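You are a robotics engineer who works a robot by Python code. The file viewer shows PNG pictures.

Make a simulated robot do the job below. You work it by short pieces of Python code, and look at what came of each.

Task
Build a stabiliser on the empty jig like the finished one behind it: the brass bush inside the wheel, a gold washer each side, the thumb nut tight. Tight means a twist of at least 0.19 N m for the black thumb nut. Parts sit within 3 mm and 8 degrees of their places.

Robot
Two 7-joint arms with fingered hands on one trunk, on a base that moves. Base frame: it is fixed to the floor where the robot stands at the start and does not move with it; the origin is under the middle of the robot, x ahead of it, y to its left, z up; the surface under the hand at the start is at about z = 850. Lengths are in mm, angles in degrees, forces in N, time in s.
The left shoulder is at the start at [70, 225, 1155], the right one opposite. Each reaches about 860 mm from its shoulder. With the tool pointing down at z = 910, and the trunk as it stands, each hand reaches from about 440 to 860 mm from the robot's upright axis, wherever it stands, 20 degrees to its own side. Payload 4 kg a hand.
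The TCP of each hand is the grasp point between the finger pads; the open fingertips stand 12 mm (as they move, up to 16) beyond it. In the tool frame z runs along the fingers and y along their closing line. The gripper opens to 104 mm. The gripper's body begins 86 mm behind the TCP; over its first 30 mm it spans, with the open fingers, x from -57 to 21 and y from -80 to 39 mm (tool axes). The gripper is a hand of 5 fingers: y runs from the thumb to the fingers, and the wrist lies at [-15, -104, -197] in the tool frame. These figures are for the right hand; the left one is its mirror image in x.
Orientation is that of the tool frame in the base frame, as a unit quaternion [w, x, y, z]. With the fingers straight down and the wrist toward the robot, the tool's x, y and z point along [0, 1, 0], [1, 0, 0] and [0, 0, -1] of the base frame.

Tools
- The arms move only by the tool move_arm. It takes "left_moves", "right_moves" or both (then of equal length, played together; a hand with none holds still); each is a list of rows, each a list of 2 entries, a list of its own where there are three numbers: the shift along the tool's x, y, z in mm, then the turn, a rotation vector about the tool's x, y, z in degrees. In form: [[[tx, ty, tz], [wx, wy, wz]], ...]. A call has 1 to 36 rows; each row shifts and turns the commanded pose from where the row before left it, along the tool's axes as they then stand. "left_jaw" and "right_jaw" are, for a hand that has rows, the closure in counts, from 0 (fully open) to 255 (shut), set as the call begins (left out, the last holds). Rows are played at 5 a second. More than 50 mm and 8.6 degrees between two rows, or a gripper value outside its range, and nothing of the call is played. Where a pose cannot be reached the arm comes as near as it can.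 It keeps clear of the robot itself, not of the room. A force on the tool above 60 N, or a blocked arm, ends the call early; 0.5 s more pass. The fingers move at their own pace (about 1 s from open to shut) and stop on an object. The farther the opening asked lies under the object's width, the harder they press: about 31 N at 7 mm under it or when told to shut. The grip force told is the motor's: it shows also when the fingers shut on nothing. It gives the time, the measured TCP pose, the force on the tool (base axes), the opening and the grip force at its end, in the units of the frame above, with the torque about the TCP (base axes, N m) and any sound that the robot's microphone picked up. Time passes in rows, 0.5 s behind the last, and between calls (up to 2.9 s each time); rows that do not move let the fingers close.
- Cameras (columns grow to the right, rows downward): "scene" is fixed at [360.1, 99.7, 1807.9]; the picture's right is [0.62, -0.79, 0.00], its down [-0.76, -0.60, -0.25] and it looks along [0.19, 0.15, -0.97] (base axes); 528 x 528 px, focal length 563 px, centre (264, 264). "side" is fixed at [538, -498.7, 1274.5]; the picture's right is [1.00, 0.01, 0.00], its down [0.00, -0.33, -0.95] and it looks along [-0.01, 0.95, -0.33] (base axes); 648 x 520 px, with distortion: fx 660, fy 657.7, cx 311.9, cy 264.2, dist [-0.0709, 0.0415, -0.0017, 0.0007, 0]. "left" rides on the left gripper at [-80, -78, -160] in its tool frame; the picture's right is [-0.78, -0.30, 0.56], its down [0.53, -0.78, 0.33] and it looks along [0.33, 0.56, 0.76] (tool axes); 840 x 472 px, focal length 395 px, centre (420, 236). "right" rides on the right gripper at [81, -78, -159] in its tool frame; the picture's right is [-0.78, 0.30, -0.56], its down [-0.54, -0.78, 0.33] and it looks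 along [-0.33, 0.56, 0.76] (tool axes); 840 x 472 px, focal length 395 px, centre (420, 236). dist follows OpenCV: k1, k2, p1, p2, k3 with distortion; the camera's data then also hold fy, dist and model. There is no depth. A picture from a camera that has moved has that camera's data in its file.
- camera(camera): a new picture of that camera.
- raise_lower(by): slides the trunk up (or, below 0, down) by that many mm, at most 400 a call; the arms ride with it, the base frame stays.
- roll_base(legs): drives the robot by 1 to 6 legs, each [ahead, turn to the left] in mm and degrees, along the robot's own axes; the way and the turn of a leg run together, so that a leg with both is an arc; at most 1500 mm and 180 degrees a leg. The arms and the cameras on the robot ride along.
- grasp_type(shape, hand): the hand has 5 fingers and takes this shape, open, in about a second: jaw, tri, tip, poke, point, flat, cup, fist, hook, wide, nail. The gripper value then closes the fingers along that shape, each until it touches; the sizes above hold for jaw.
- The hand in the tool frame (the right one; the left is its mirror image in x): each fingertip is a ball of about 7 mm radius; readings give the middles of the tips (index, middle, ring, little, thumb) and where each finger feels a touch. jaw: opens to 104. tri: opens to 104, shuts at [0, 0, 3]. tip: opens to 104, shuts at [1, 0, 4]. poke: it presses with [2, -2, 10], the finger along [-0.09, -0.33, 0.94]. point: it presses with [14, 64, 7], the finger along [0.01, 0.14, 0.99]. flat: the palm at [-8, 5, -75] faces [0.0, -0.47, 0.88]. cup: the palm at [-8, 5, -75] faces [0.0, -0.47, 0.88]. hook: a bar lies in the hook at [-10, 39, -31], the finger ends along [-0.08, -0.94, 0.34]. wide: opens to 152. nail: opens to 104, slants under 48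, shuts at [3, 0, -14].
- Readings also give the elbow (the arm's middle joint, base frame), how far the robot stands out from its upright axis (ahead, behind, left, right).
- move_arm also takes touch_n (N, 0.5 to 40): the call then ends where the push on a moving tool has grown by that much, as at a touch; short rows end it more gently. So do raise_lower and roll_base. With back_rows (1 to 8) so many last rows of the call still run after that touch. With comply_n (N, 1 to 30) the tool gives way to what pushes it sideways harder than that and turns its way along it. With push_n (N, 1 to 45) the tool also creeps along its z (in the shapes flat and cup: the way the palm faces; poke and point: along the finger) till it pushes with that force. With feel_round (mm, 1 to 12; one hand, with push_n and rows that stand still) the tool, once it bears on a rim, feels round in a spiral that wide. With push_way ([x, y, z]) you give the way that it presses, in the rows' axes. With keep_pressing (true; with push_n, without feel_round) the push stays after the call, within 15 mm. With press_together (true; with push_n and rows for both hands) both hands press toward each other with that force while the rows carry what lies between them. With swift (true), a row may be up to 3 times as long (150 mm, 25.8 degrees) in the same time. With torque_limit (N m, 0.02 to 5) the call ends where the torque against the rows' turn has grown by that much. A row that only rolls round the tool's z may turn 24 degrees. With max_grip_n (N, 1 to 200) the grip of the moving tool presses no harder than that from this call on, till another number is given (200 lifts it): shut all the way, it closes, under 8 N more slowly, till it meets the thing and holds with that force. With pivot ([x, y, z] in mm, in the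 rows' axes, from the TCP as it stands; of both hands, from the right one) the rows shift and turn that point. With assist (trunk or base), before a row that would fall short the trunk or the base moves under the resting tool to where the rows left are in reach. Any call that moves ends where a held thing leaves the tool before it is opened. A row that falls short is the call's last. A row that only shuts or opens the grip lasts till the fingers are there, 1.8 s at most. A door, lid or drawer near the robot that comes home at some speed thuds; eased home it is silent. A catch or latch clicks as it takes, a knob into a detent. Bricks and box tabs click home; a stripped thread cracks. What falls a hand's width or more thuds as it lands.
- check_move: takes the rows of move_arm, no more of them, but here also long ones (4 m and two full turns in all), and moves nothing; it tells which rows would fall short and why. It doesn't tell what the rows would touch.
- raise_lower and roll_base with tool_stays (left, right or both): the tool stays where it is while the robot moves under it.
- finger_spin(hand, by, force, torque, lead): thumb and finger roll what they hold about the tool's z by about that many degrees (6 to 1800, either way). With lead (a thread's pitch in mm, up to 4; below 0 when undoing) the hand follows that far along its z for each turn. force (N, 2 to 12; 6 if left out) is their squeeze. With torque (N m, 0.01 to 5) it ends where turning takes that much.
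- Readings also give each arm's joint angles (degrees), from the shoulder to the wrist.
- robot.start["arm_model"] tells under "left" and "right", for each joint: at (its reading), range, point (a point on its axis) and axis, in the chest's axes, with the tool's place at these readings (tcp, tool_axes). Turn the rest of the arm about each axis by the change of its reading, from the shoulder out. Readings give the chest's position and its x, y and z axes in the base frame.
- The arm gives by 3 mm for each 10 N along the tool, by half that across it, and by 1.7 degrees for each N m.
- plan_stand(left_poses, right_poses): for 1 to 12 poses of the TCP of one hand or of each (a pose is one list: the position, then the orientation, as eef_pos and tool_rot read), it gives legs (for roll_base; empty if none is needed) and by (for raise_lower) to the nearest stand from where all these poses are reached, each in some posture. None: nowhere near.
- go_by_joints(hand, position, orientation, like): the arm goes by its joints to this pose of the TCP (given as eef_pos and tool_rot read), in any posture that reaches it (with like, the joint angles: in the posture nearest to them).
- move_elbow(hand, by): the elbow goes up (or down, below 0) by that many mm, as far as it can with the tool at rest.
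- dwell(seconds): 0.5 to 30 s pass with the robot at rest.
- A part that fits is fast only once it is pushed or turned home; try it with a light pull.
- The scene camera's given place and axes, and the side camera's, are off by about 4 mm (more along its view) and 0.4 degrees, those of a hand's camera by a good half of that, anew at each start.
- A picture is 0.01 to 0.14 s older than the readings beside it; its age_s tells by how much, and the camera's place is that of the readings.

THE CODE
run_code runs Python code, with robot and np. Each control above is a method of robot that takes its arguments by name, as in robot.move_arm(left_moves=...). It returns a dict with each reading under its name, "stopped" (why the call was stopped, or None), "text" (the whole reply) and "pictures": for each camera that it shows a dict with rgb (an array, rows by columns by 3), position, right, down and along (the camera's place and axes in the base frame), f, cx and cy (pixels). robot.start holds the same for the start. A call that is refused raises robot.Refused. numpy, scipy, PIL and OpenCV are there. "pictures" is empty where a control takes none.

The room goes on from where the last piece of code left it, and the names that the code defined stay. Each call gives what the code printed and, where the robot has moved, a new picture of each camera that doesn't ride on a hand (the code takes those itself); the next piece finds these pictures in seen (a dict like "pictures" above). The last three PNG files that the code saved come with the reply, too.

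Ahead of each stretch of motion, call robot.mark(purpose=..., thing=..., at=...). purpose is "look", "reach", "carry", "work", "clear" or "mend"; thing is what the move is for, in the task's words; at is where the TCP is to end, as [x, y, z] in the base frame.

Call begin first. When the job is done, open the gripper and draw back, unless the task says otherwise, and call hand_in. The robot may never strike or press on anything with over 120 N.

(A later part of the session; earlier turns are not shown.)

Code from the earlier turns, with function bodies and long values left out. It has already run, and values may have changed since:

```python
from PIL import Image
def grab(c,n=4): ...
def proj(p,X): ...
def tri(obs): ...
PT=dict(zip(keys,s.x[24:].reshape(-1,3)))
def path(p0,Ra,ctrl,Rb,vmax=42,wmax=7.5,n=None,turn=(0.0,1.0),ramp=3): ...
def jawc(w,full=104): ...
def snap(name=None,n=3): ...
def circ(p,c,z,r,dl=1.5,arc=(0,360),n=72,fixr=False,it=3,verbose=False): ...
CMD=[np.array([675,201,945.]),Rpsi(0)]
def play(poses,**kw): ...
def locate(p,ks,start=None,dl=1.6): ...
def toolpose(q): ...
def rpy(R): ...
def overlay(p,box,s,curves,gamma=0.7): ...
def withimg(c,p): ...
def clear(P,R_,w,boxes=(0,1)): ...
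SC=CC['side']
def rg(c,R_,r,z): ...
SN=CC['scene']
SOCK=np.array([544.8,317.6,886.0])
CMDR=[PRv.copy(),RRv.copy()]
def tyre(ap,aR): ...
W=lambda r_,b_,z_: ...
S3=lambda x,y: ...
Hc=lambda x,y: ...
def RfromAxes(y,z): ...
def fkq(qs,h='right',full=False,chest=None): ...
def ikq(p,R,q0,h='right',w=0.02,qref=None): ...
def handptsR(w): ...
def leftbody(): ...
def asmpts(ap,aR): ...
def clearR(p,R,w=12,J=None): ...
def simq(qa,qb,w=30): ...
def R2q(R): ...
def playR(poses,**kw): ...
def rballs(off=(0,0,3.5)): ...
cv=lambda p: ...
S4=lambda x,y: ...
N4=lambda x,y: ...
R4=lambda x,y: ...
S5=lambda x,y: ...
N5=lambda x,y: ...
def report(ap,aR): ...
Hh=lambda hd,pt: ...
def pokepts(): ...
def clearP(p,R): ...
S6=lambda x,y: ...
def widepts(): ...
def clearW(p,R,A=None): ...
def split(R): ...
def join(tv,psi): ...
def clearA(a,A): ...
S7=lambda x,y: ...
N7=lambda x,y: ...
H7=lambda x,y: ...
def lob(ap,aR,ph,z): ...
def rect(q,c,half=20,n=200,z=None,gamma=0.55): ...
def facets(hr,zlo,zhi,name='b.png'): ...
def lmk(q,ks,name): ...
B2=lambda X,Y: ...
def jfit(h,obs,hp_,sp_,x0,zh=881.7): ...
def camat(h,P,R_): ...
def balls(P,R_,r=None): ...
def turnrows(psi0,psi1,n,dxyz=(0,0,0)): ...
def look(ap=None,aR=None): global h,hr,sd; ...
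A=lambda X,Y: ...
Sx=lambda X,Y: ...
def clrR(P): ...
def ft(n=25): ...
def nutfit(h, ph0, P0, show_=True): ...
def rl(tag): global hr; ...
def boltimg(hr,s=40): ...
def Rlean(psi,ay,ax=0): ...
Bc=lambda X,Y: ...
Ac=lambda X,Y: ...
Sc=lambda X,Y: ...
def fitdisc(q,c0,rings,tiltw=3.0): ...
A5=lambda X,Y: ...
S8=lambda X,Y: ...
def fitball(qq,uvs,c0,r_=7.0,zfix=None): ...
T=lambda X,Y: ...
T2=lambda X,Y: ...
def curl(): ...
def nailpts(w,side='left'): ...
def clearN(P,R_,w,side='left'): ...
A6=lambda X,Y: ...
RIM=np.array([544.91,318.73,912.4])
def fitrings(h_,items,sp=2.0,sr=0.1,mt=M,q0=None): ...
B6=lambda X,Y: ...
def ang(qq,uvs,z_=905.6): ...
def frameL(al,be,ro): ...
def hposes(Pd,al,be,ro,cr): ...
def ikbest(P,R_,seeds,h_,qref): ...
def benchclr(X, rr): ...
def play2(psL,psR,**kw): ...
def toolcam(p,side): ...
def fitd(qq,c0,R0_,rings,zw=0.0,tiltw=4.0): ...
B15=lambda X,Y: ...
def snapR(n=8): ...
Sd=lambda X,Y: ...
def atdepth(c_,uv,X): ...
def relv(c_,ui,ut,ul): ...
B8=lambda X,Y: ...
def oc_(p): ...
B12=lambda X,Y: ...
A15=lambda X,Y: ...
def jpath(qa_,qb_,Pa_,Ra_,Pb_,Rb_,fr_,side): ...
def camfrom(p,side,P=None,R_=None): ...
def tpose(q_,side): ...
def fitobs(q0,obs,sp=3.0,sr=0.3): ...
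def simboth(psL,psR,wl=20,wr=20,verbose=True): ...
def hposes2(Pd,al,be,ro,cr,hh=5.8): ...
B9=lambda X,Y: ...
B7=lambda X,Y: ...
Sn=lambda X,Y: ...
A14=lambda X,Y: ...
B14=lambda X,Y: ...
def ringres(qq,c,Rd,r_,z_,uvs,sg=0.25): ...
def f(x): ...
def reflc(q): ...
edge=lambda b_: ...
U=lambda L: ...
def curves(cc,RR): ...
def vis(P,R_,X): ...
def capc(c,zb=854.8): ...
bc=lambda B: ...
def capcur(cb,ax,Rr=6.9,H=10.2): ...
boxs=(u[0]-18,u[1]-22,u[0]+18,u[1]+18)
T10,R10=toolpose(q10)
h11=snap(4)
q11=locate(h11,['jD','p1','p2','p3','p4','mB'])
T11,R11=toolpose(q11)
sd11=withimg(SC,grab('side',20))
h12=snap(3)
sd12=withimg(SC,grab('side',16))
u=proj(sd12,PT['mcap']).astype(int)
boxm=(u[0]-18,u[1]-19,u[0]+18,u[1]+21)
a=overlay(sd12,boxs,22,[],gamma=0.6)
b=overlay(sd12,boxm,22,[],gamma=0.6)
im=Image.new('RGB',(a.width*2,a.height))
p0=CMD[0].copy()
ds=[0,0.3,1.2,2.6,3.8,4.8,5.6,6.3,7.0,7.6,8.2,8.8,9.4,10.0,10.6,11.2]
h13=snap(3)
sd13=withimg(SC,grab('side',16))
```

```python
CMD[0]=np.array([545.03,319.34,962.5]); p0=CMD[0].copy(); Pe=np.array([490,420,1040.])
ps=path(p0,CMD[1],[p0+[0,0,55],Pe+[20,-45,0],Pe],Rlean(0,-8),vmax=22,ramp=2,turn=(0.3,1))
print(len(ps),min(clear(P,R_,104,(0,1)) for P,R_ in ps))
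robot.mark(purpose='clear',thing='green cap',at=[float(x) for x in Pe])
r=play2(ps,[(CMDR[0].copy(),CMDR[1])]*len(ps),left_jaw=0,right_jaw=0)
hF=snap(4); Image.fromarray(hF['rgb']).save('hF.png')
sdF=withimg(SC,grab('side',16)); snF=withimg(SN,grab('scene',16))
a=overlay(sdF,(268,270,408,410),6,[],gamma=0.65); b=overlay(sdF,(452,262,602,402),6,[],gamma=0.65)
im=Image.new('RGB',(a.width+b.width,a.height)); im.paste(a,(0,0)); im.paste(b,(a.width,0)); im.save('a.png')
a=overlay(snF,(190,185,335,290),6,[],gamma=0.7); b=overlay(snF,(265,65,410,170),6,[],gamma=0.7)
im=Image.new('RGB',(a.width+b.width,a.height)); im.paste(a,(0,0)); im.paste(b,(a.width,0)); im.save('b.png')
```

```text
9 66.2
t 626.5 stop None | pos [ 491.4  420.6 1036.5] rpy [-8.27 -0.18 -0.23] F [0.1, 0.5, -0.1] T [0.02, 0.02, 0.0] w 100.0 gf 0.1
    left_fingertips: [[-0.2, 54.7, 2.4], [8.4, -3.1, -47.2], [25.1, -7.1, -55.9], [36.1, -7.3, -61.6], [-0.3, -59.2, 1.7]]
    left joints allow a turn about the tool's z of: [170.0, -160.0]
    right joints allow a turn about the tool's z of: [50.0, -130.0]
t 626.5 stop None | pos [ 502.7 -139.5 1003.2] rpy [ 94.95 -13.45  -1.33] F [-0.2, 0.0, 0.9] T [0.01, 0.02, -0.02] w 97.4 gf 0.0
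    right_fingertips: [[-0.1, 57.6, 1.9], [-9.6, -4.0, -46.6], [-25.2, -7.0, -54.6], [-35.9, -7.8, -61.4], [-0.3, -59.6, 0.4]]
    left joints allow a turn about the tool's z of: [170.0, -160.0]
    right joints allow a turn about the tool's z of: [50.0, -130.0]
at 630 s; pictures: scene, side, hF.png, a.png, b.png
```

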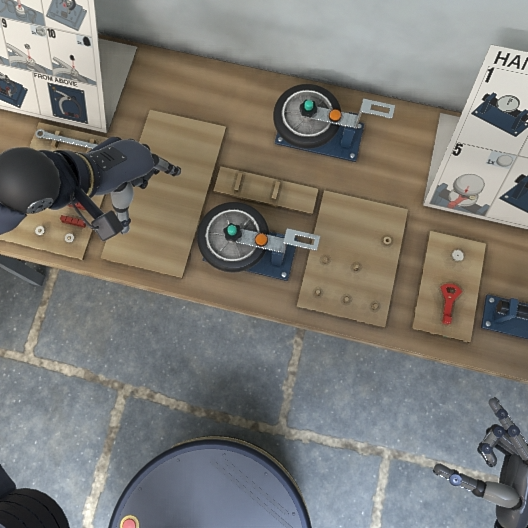

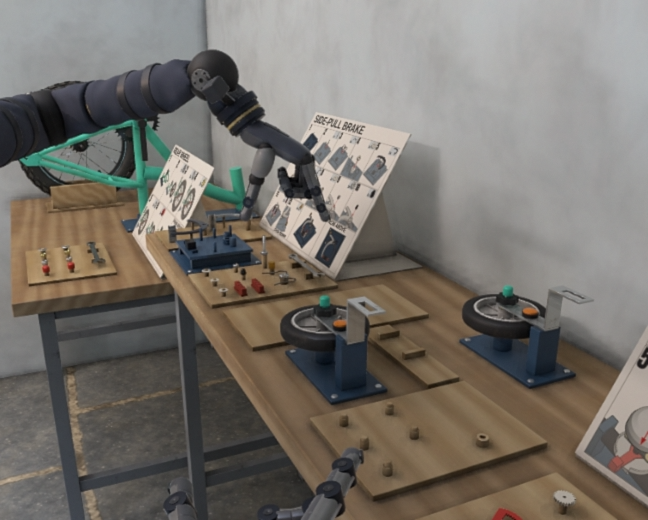

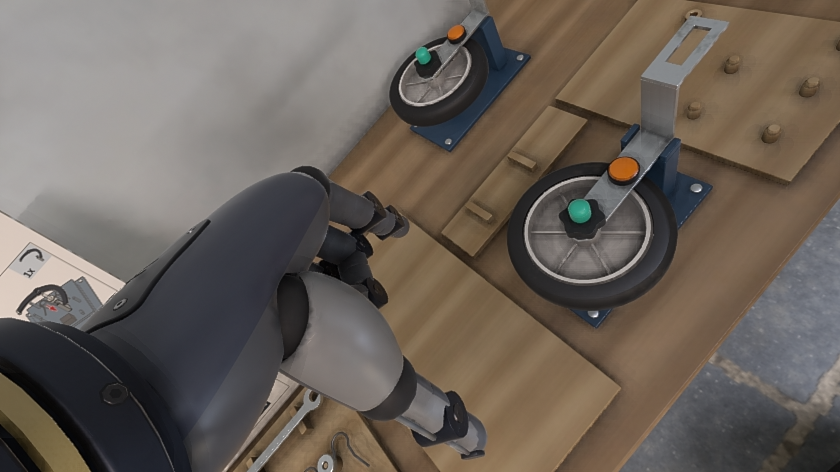

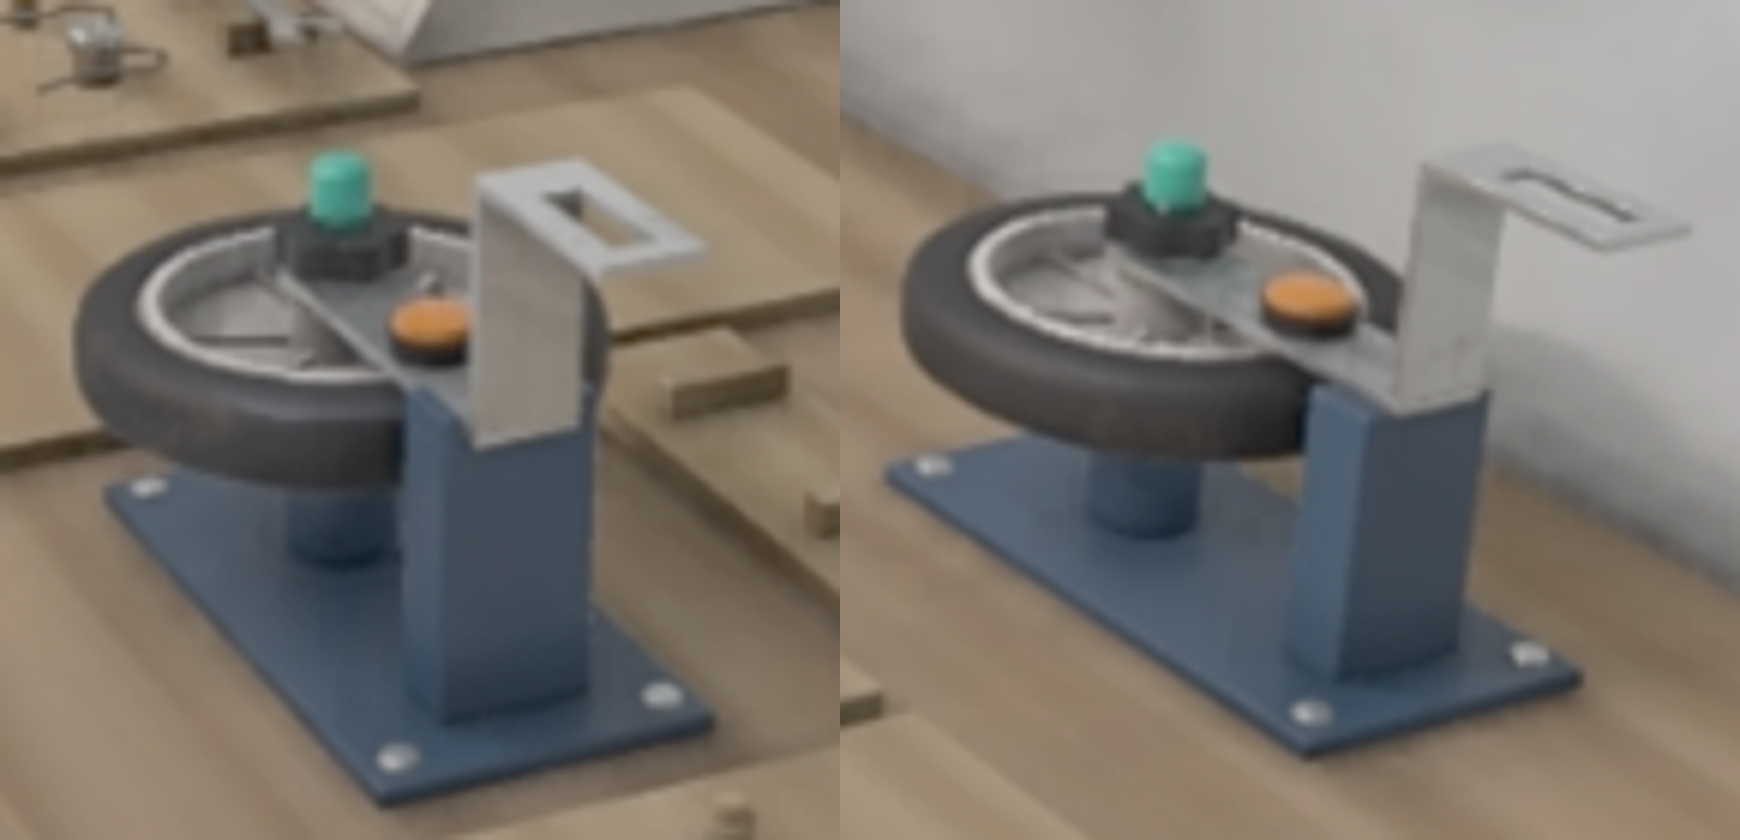

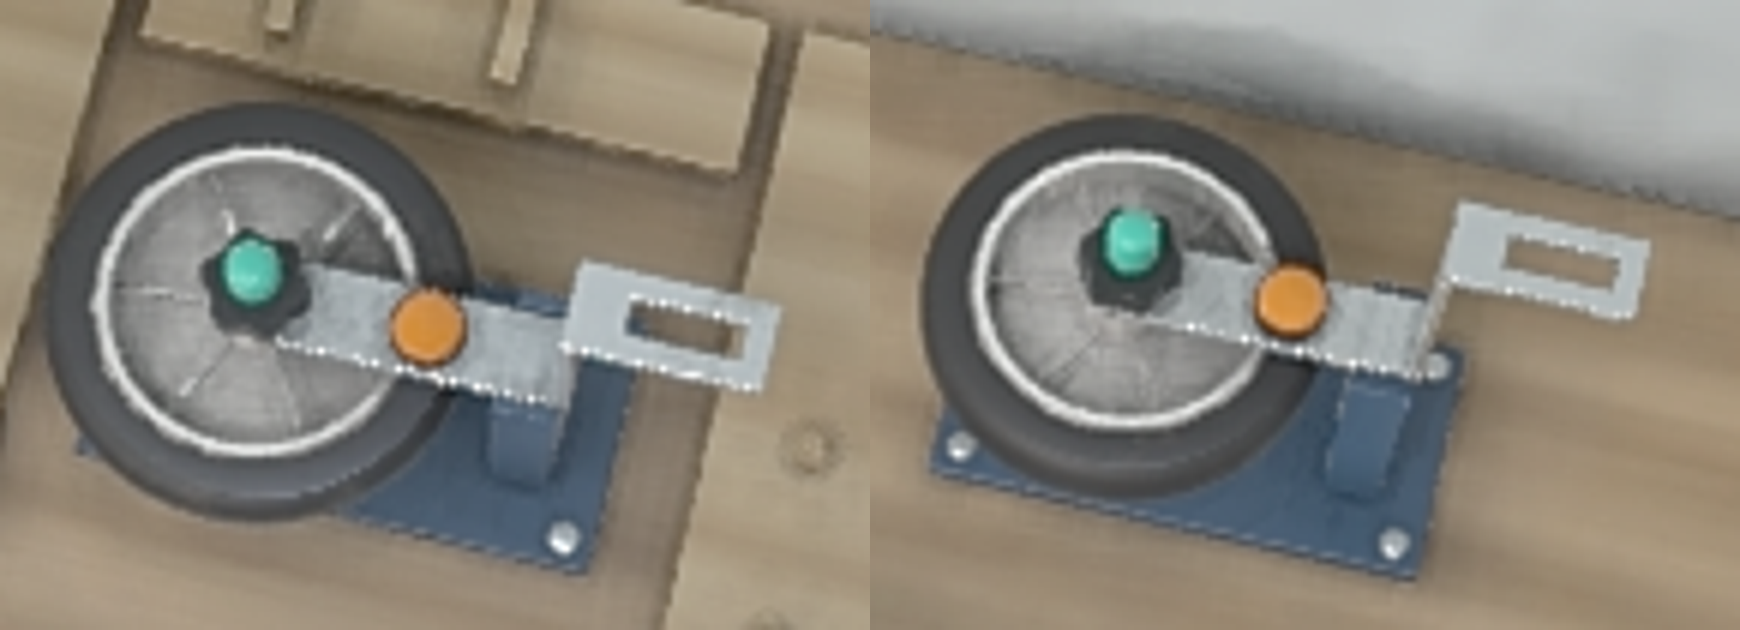

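```python
D=np.mean([PT['mB']-PT['jB'],PT['mD']-PT['jD'],PT['mC']-PT['jC']],0); print('jig offset',D)
def cen(p,X,kind,rad=14):
    u=proj(p,X); x0,y0=int(u[0])-rad,int(u[1])-rad; a=p['rgb'][y0:y0+2*rad,x0:x0+2*rad].astype(float)
    s=a.sum(2)+30
    w=((a[...,1]-a[...,0])/s if kind=='g' else (a[...,0]-a[...,2])/s-0.12); w=np.clip(w/np.percentile(w,97),0,1); w=np.clip((w-0.3)/0.4,0,1)
    yy,xx=np.mgrid[:2*rad,:2*rad]; return np.array([(w*xx).sum()/w.sum()+x0+.5,(w*yy).sum()/w.sum()+y0+.5])
qF=locate(hF,['jD','jB','p1','p3','p4','mB','mD'])
for nm,X,k in (('cap',np.array([544.8,317.6,941.]),'g'),('reflector',np.array([565.5,273.4,928.5]),'o')):
    A=tri([(p,cen(p,X,k,20 if p is qF else 12)) for p in (sdF,snF,qF)]); B=tri([(p,cen(p,X+D,k,12)) for p in (sdF,snF,qF)])
    print(nm,A,B-D,'diff',A-(B-D))
for nm,c0 in (('built',RIM),('model',RIM+D)):
    print(nm,'rim',[np.round(circ(p,c0,912.4,44.45,2.0,fixr=True)[0]-(D if nm=='model' else 0),1) for p in (snF,qF)])
tab=lambda o:[(np.array([W(87,-11.6,976.7),W(140,-11.6,976.7),W(140,11.6,976.7),W(87,11.6,976.7),W(87,-11.6,976.7)])+o,'red'),(rg(RIM+o,np.eye(3),44.45,0),'red'),(rg(np.r_[SOCK[:2],931.8]+o,np.eye(3),15.3,0),'cyan')]
a=overlay(sdF,(275,285,395,360),7,tab(0*D),gamma=0.65); b=overlay(sdF,(458,275,598,350),7,tab(D),gamma=0.65)
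im=Image.new('RGB',(a.width+b.width,a.height)); im.paste(a,(0,0)); im.paste(b,(a.width,0)); im.save('a.png')
s0=robot.start['pictures']['scene']['rgb']; im=Image.fromarray(np.concatenate([s0,snF['rgb']],1)).resize((1584,792),Image.BICUBIC); im.save('b.png')
s0=robot.start['pictures']['side']['rgb']; im=Image.fromarray(np.concatenate([s0,sdF['rgb']],1)); im.save('c.png')
```

```text
jig offset [256.18  39.81  -0.28]
   jD [ 0.61 -2.15] 0.06;   jB [ 0.44 -1.83] 0.04;   p1 [-0.35 -1.15] 0.06;   p3 [-0.55 -0.83] 0.11;   p4 [-0.12  1.24] 0.07;   mB [ 1.14 -1.38] 0.1;mD fail

  d [-0.31  1.96  0.65 -0.06  0.01  0.01] res 2.8393026014755383 tcp [ 488.37  423.1  1038.02] cmd [ 490.  420. 1040.]
cap [544.87 318.55 938.74] [544.87 318.39 939.43] diff [ 0.    0.15 -0.69]
reflector [564.9  273.94 926.68] [564.94 274.76 927.22] diff [-0.04 -0.82 -0.53]
built rim [array([545.2, 319.3, 912.4]), array([545.1, 319.2, 912.4])]
model rim [array([545.1, 318.5, 912.7]), array([545.7, 318. , 912.7])]
at 630 s; pictures: a.png, b.png, c.png
```

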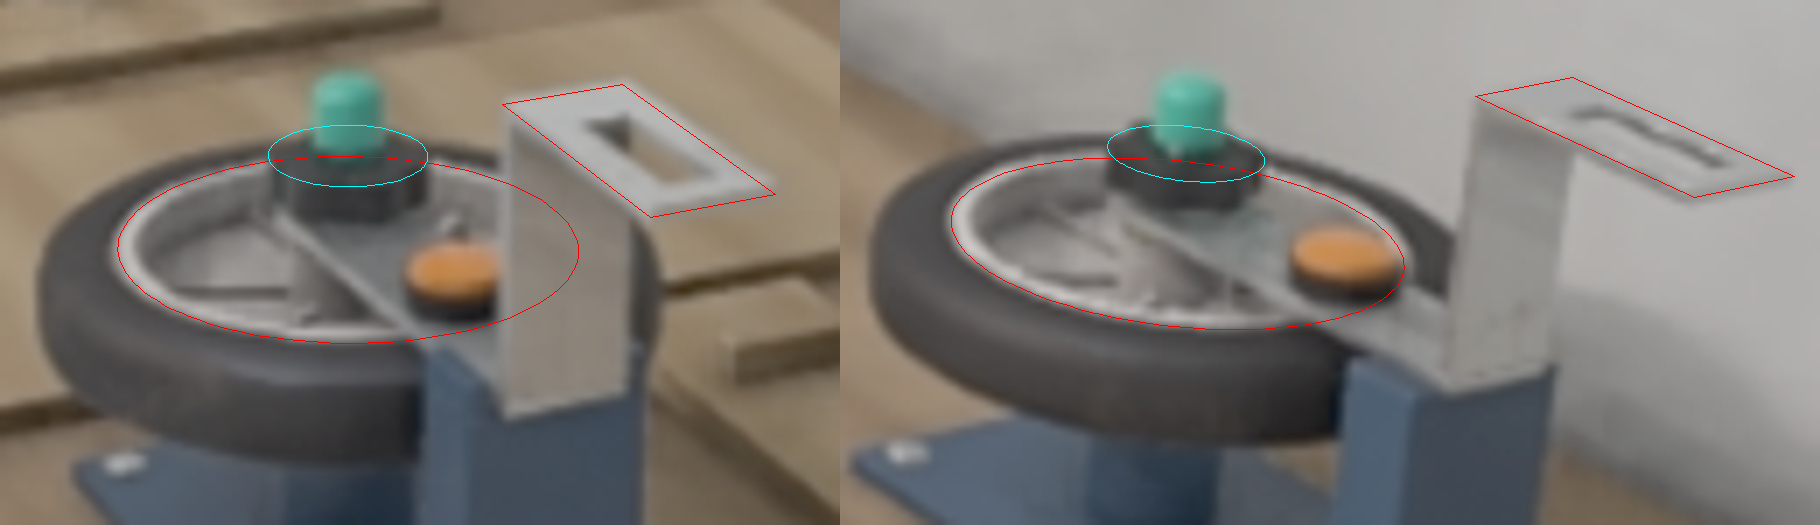

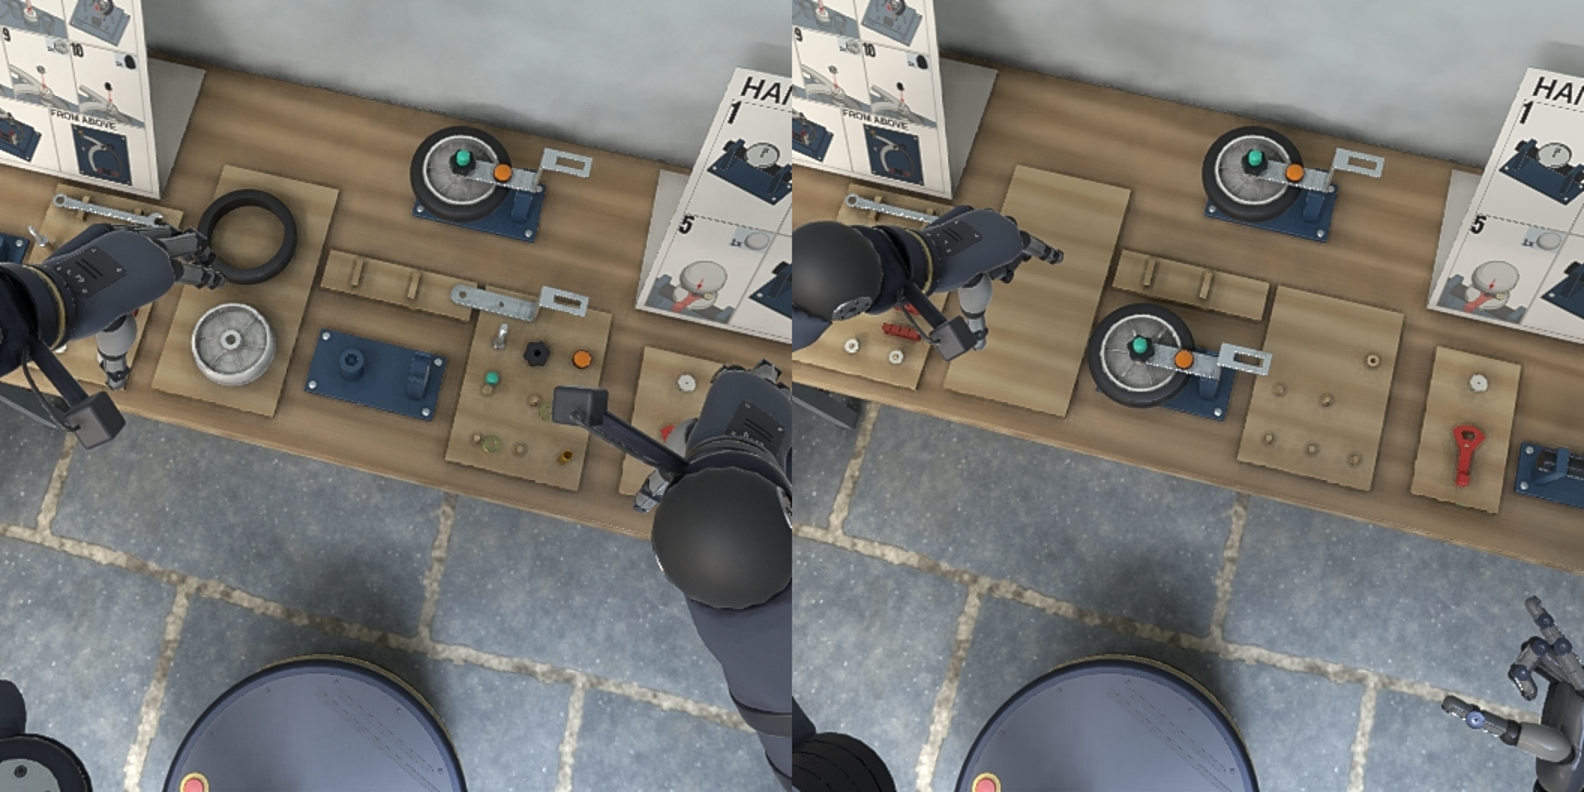

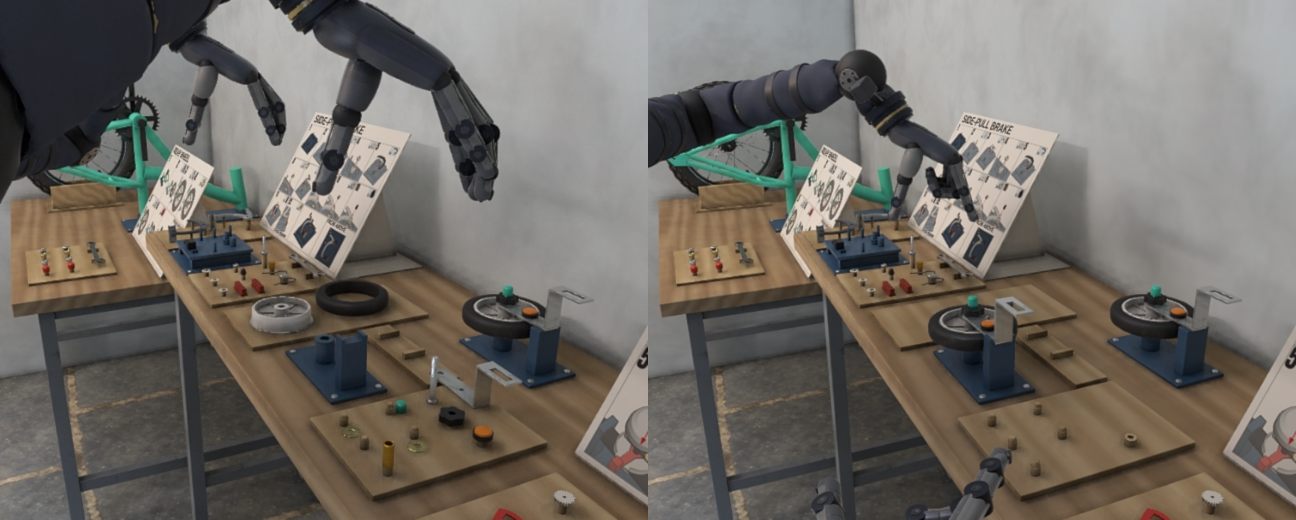

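Request:
hand_in()

```text
Handed in.
```

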